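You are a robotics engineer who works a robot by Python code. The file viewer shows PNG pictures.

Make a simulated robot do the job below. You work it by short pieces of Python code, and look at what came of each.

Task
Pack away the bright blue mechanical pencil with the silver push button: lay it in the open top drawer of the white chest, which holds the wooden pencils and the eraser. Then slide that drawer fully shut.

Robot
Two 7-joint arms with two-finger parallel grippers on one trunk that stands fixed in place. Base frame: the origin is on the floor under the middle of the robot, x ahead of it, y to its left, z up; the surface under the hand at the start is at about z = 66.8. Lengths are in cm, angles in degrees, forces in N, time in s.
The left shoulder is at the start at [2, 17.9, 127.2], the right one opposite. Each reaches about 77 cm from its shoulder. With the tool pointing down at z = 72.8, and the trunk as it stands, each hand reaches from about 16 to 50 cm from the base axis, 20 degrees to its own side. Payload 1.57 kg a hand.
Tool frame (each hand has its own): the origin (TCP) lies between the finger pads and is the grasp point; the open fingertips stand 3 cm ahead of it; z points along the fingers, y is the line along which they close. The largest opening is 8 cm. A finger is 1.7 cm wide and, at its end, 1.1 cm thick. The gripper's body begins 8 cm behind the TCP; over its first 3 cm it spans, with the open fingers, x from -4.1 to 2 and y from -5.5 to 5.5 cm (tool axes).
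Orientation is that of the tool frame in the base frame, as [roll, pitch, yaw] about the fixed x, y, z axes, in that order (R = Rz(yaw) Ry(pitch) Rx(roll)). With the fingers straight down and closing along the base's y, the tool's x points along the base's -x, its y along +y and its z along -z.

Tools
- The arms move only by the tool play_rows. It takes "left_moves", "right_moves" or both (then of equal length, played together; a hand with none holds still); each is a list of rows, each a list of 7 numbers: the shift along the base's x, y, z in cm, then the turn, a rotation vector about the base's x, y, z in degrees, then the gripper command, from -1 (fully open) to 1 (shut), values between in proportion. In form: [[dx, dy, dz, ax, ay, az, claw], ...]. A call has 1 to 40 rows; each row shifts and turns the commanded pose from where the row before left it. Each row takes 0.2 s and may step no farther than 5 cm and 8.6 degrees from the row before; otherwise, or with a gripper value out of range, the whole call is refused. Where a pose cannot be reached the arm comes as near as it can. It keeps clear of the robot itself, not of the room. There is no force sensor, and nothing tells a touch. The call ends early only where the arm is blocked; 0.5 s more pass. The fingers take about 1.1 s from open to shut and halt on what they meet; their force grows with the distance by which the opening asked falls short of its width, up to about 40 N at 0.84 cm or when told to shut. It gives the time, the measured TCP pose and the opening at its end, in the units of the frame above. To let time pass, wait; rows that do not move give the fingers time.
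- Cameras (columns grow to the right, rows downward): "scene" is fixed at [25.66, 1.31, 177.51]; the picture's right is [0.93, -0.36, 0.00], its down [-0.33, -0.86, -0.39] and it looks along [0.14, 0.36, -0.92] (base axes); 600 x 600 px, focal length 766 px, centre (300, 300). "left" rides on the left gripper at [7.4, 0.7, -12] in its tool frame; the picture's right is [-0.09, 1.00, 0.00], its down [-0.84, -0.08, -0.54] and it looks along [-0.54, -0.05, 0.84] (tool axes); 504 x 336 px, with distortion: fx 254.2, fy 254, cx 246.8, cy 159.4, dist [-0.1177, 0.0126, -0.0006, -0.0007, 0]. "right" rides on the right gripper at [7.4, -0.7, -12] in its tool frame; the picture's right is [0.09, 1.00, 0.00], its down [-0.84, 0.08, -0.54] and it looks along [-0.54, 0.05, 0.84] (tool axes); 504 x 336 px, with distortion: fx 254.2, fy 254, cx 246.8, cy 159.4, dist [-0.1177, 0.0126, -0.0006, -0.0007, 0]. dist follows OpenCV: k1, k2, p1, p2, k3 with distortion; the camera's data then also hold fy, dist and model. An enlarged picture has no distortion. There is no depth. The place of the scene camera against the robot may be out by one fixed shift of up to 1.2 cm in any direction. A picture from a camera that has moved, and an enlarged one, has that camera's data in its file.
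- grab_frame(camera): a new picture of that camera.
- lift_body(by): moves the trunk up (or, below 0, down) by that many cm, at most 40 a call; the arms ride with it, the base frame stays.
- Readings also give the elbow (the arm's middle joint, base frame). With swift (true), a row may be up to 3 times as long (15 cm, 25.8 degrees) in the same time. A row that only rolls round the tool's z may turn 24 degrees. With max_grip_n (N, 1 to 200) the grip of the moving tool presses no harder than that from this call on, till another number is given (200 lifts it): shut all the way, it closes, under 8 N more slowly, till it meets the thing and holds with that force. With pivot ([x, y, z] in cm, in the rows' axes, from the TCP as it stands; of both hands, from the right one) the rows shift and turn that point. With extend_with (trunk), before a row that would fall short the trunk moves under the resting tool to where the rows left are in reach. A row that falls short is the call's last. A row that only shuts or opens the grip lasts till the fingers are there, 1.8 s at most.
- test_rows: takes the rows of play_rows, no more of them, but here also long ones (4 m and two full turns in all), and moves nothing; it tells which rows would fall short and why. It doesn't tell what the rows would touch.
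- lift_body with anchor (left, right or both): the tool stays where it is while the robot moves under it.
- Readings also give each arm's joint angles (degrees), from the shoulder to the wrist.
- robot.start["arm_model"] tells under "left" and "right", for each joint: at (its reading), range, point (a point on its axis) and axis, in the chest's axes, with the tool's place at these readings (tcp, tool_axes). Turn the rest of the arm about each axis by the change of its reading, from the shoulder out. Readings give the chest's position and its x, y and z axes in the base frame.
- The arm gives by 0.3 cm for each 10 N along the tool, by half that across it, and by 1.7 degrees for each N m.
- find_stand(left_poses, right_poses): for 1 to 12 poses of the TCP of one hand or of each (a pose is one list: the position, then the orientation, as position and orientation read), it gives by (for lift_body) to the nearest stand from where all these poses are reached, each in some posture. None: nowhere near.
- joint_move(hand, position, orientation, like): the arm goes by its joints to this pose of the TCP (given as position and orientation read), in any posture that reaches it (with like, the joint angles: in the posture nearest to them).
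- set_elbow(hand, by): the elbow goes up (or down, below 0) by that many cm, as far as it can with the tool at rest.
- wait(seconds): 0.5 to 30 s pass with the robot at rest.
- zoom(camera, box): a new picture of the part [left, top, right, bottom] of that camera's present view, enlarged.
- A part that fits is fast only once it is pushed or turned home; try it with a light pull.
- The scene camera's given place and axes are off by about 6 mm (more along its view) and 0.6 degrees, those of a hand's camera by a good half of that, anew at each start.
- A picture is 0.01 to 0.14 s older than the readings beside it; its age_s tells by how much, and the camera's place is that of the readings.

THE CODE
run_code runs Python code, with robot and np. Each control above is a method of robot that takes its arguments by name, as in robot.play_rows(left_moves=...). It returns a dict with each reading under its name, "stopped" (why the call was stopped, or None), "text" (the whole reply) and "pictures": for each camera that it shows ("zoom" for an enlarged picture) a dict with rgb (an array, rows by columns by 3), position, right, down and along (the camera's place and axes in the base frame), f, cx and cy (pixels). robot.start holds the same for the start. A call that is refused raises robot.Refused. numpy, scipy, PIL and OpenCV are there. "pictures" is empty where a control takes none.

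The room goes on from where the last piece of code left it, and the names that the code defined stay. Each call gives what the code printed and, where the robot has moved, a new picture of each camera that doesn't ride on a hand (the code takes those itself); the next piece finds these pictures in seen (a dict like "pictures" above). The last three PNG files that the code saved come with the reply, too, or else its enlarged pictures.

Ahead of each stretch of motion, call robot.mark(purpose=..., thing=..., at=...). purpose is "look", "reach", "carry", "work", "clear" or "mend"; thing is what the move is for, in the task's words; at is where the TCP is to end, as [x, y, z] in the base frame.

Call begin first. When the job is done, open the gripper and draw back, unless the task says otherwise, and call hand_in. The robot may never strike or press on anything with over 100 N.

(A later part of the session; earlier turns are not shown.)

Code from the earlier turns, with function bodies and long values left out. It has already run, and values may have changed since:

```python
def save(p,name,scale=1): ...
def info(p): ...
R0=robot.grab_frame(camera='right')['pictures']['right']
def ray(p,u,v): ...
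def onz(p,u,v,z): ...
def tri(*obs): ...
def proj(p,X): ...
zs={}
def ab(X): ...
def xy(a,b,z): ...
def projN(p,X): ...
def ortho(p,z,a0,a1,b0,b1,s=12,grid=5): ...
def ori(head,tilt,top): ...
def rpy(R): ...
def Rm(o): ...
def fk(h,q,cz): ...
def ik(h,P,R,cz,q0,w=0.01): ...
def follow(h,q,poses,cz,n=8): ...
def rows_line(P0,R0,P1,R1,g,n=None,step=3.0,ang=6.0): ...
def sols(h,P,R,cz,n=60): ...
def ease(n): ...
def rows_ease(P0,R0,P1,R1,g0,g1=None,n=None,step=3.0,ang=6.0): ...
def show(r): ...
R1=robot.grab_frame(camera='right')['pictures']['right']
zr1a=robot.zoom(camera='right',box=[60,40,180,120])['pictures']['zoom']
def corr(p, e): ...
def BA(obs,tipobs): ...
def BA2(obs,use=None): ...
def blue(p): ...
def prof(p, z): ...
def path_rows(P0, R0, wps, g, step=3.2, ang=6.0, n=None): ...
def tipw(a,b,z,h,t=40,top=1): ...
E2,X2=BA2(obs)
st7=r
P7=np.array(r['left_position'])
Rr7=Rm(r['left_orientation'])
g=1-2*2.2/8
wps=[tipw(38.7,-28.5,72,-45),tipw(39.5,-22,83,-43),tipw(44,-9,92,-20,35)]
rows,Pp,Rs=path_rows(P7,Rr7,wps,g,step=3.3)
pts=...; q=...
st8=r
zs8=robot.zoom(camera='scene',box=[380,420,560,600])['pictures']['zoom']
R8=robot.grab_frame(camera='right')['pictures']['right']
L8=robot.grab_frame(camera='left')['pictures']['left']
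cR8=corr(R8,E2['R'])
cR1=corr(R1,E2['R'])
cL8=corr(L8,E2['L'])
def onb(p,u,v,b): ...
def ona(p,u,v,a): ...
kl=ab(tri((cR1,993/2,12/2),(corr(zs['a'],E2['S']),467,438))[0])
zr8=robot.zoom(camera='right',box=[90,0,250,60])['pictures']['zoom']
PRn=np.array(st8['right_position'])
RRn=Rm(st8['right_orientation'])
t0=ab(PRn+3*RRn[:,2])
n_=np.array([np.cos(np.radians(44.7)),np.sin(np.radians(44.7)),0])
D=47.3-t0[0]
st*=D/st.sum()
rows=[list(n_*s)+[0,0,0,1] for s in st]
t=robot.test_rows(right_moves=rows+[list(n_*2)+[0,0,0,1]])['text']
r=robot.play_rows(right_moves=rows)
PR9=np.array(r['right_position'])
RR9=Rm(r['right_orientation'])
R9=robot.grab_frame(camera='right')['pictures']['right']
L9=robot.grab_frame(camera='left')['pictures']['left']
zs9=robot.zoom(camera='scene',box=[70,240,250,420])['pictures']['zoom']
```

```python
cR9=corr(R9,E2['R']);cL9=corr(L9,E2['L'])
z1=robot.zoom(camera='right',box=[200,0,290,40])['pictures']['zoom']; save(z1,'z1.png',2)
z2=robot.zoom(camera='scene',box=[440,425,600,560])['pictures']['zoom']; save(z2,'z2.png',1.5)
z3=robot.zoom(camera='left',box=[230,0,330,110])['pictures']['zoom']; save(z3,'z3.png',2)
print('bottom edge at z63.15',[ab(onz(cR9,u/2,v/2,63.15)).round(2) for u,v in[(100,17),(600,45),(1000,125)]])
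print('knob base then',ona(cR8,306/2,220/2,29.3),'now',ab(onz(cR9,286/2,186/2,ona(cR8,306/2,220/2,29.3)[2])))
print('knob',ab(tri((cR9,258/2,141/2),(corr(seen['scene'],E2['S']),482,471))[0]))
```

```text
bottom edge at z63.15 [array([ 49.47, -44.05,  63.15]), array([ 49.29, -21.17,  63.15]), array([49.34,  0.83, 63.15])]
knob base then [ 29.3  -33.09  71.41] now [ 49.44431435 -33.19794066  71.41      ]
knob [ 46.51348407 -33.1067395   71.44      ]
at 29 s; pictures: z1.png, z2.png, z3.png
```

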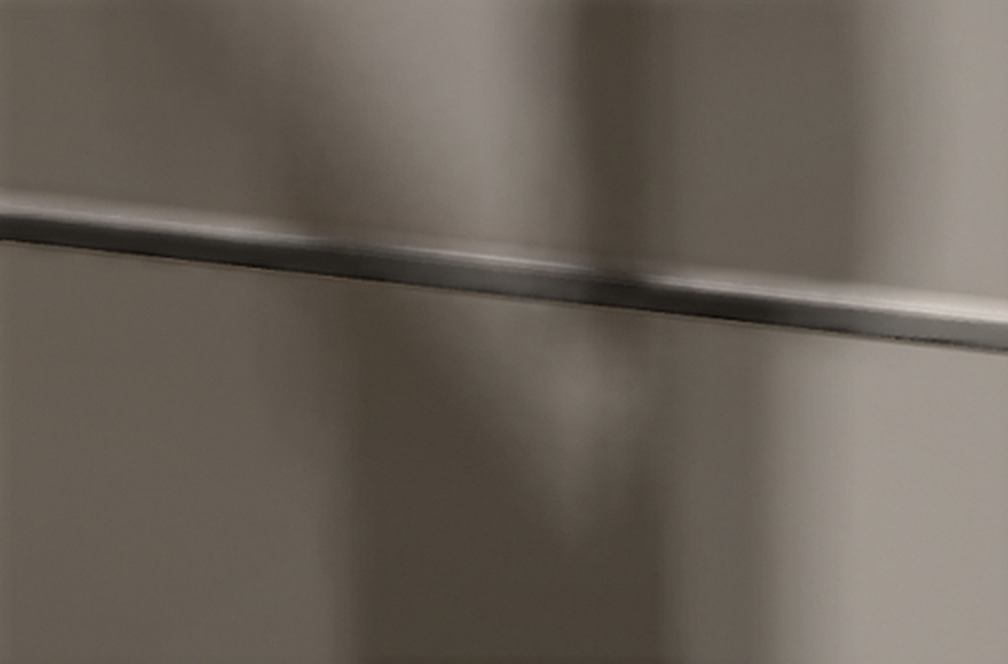

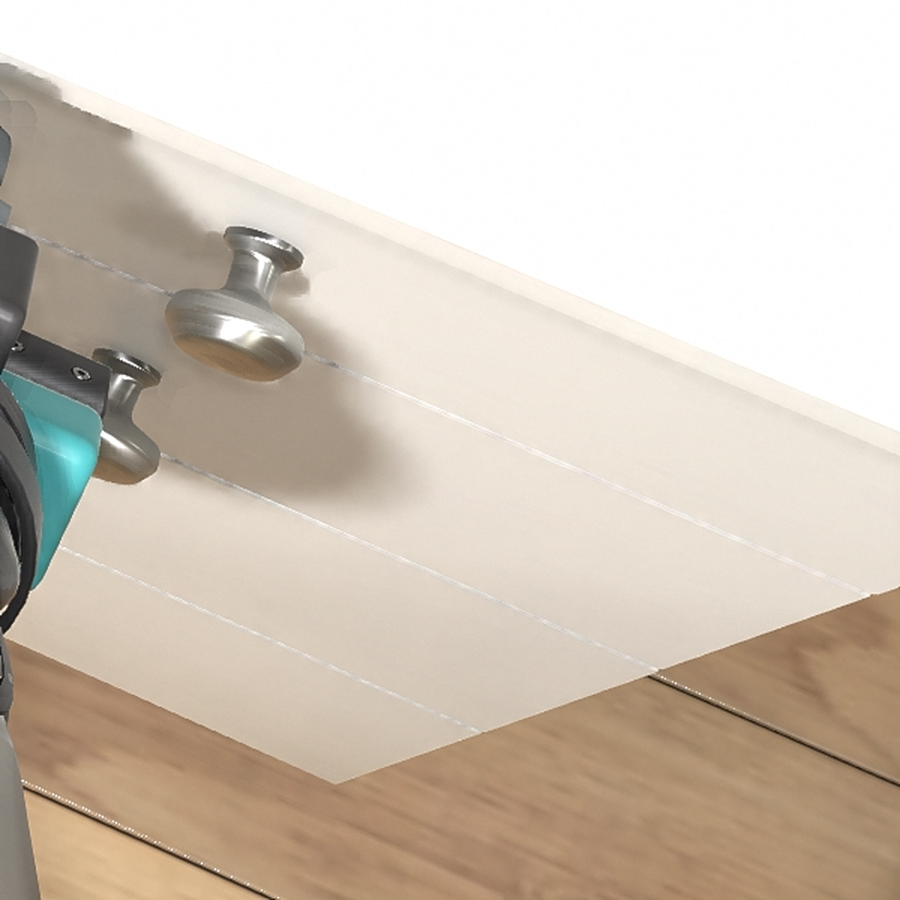

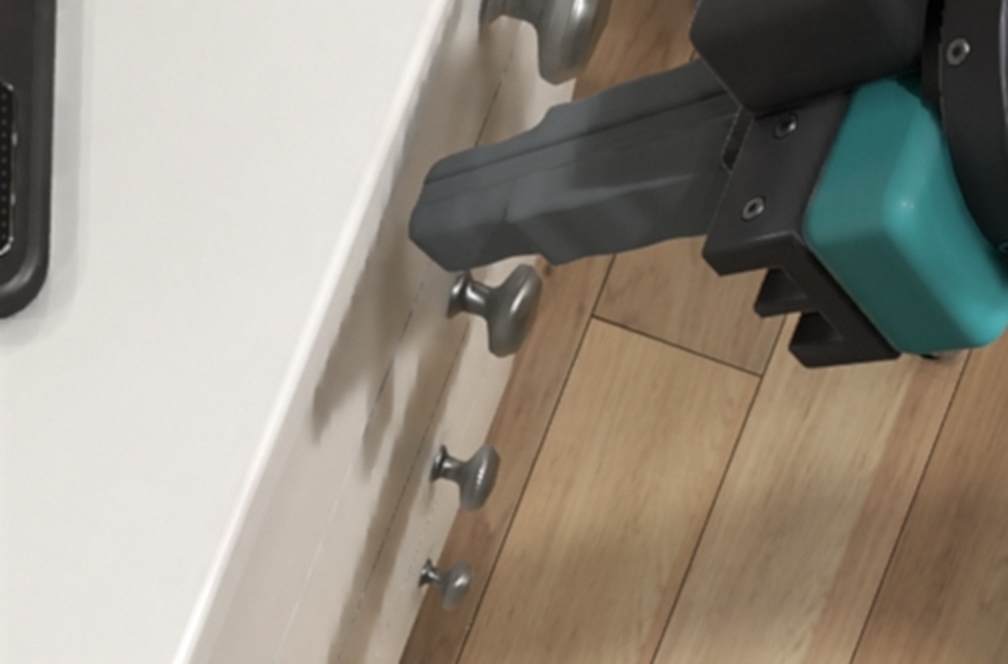

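```python
Pb=PR9-n_*11+np.array([0,0,3.])
rr=rows_ease(PR9,RR9,Pb,RR9,1,n=7)
for rw,gv in zip(rr,[1,.7,.3,-.1,-.5,-1,-1]): rw[6]=gv
ll=[[0,0,0,0,0,0,gv] for gv in np.linspace(g,-1,8)[1:]]
t=robot.test_rows(left_moves=ll,right_moves=rr)['text'];print(t); assert 'every row' in t
robot.mark(purpose='clear',thing='top drawer',at=list(Pb))
r=robot.play_rows(left_moves=ll,right_moves=rr); show(r)
z2=robot.zoom(camera='scene',box=[440,425,600,560])['pictures']['zoom']; save(z2,'z2.png',1.5)
R10=robot.grab_frame(camera='right')['pictures']['right']; save(R10,'R10.png',2)
```

```text
every row is in reach
{'stopped': None, 't': 30.5, 'left_position': [35.77, 25.23, 94.32], 'left_orientation': [179.6, -35.1, -19.2], 'left_finger_gap': 7.99, 'left_joint angles': [91.1, 91.0, -82.0, 137.9, 79.9, -65.0, -149.4], 'left_elbow': [4.46, 47.0, 108.31], 'right_position': [42.03, 6.43, 79.83], 'right_orientation': [-179.5, 42.2, -134.8], 'right_finger_gap': 8.0, 'right_joint angles': [77.4, 28.6, -101.4, 113.3, -143.3, 51.2, -121.4], 'right_elbow': [28.29, -29.61, 101.49], "left joints allow a turn about the tool's z of": [20.0, -320.0], "right joints allow a turn about the tool's z of": [360.0, -110.0], 'trunk travel left (down, up)': [-13.1, 43.9], 'chest position': [-0.04, 0.08, 108.09]}
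at 31 s; pictures: scene, z2.png, R10.png
```

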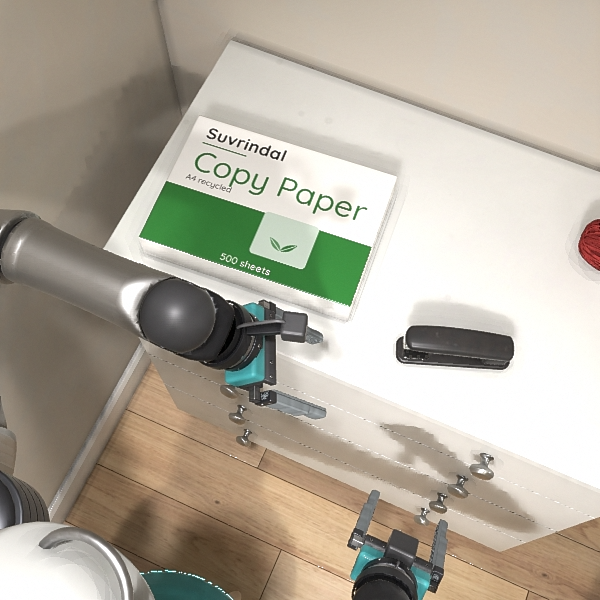

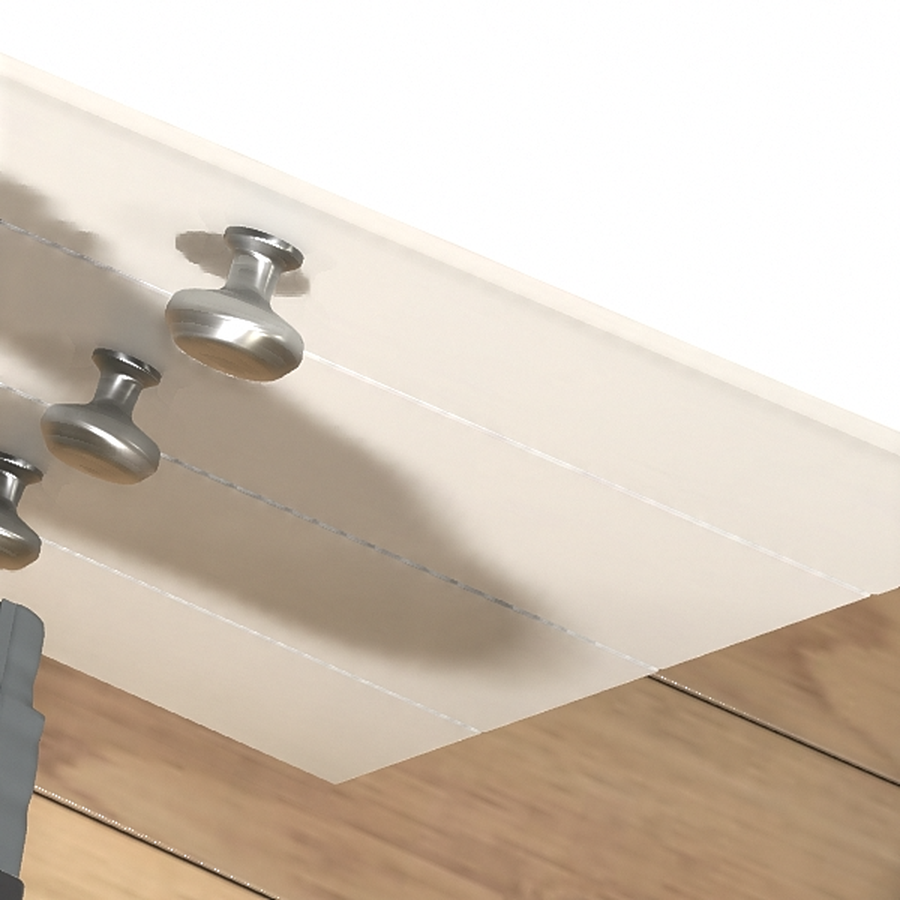

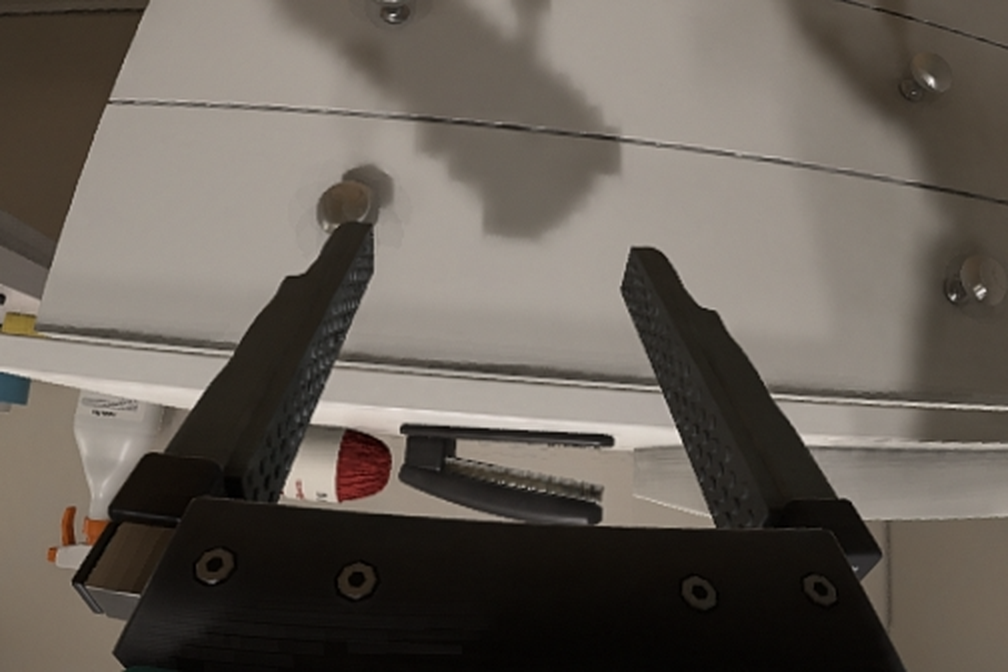

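Request:
hand_in()

```text
Handed in.
```

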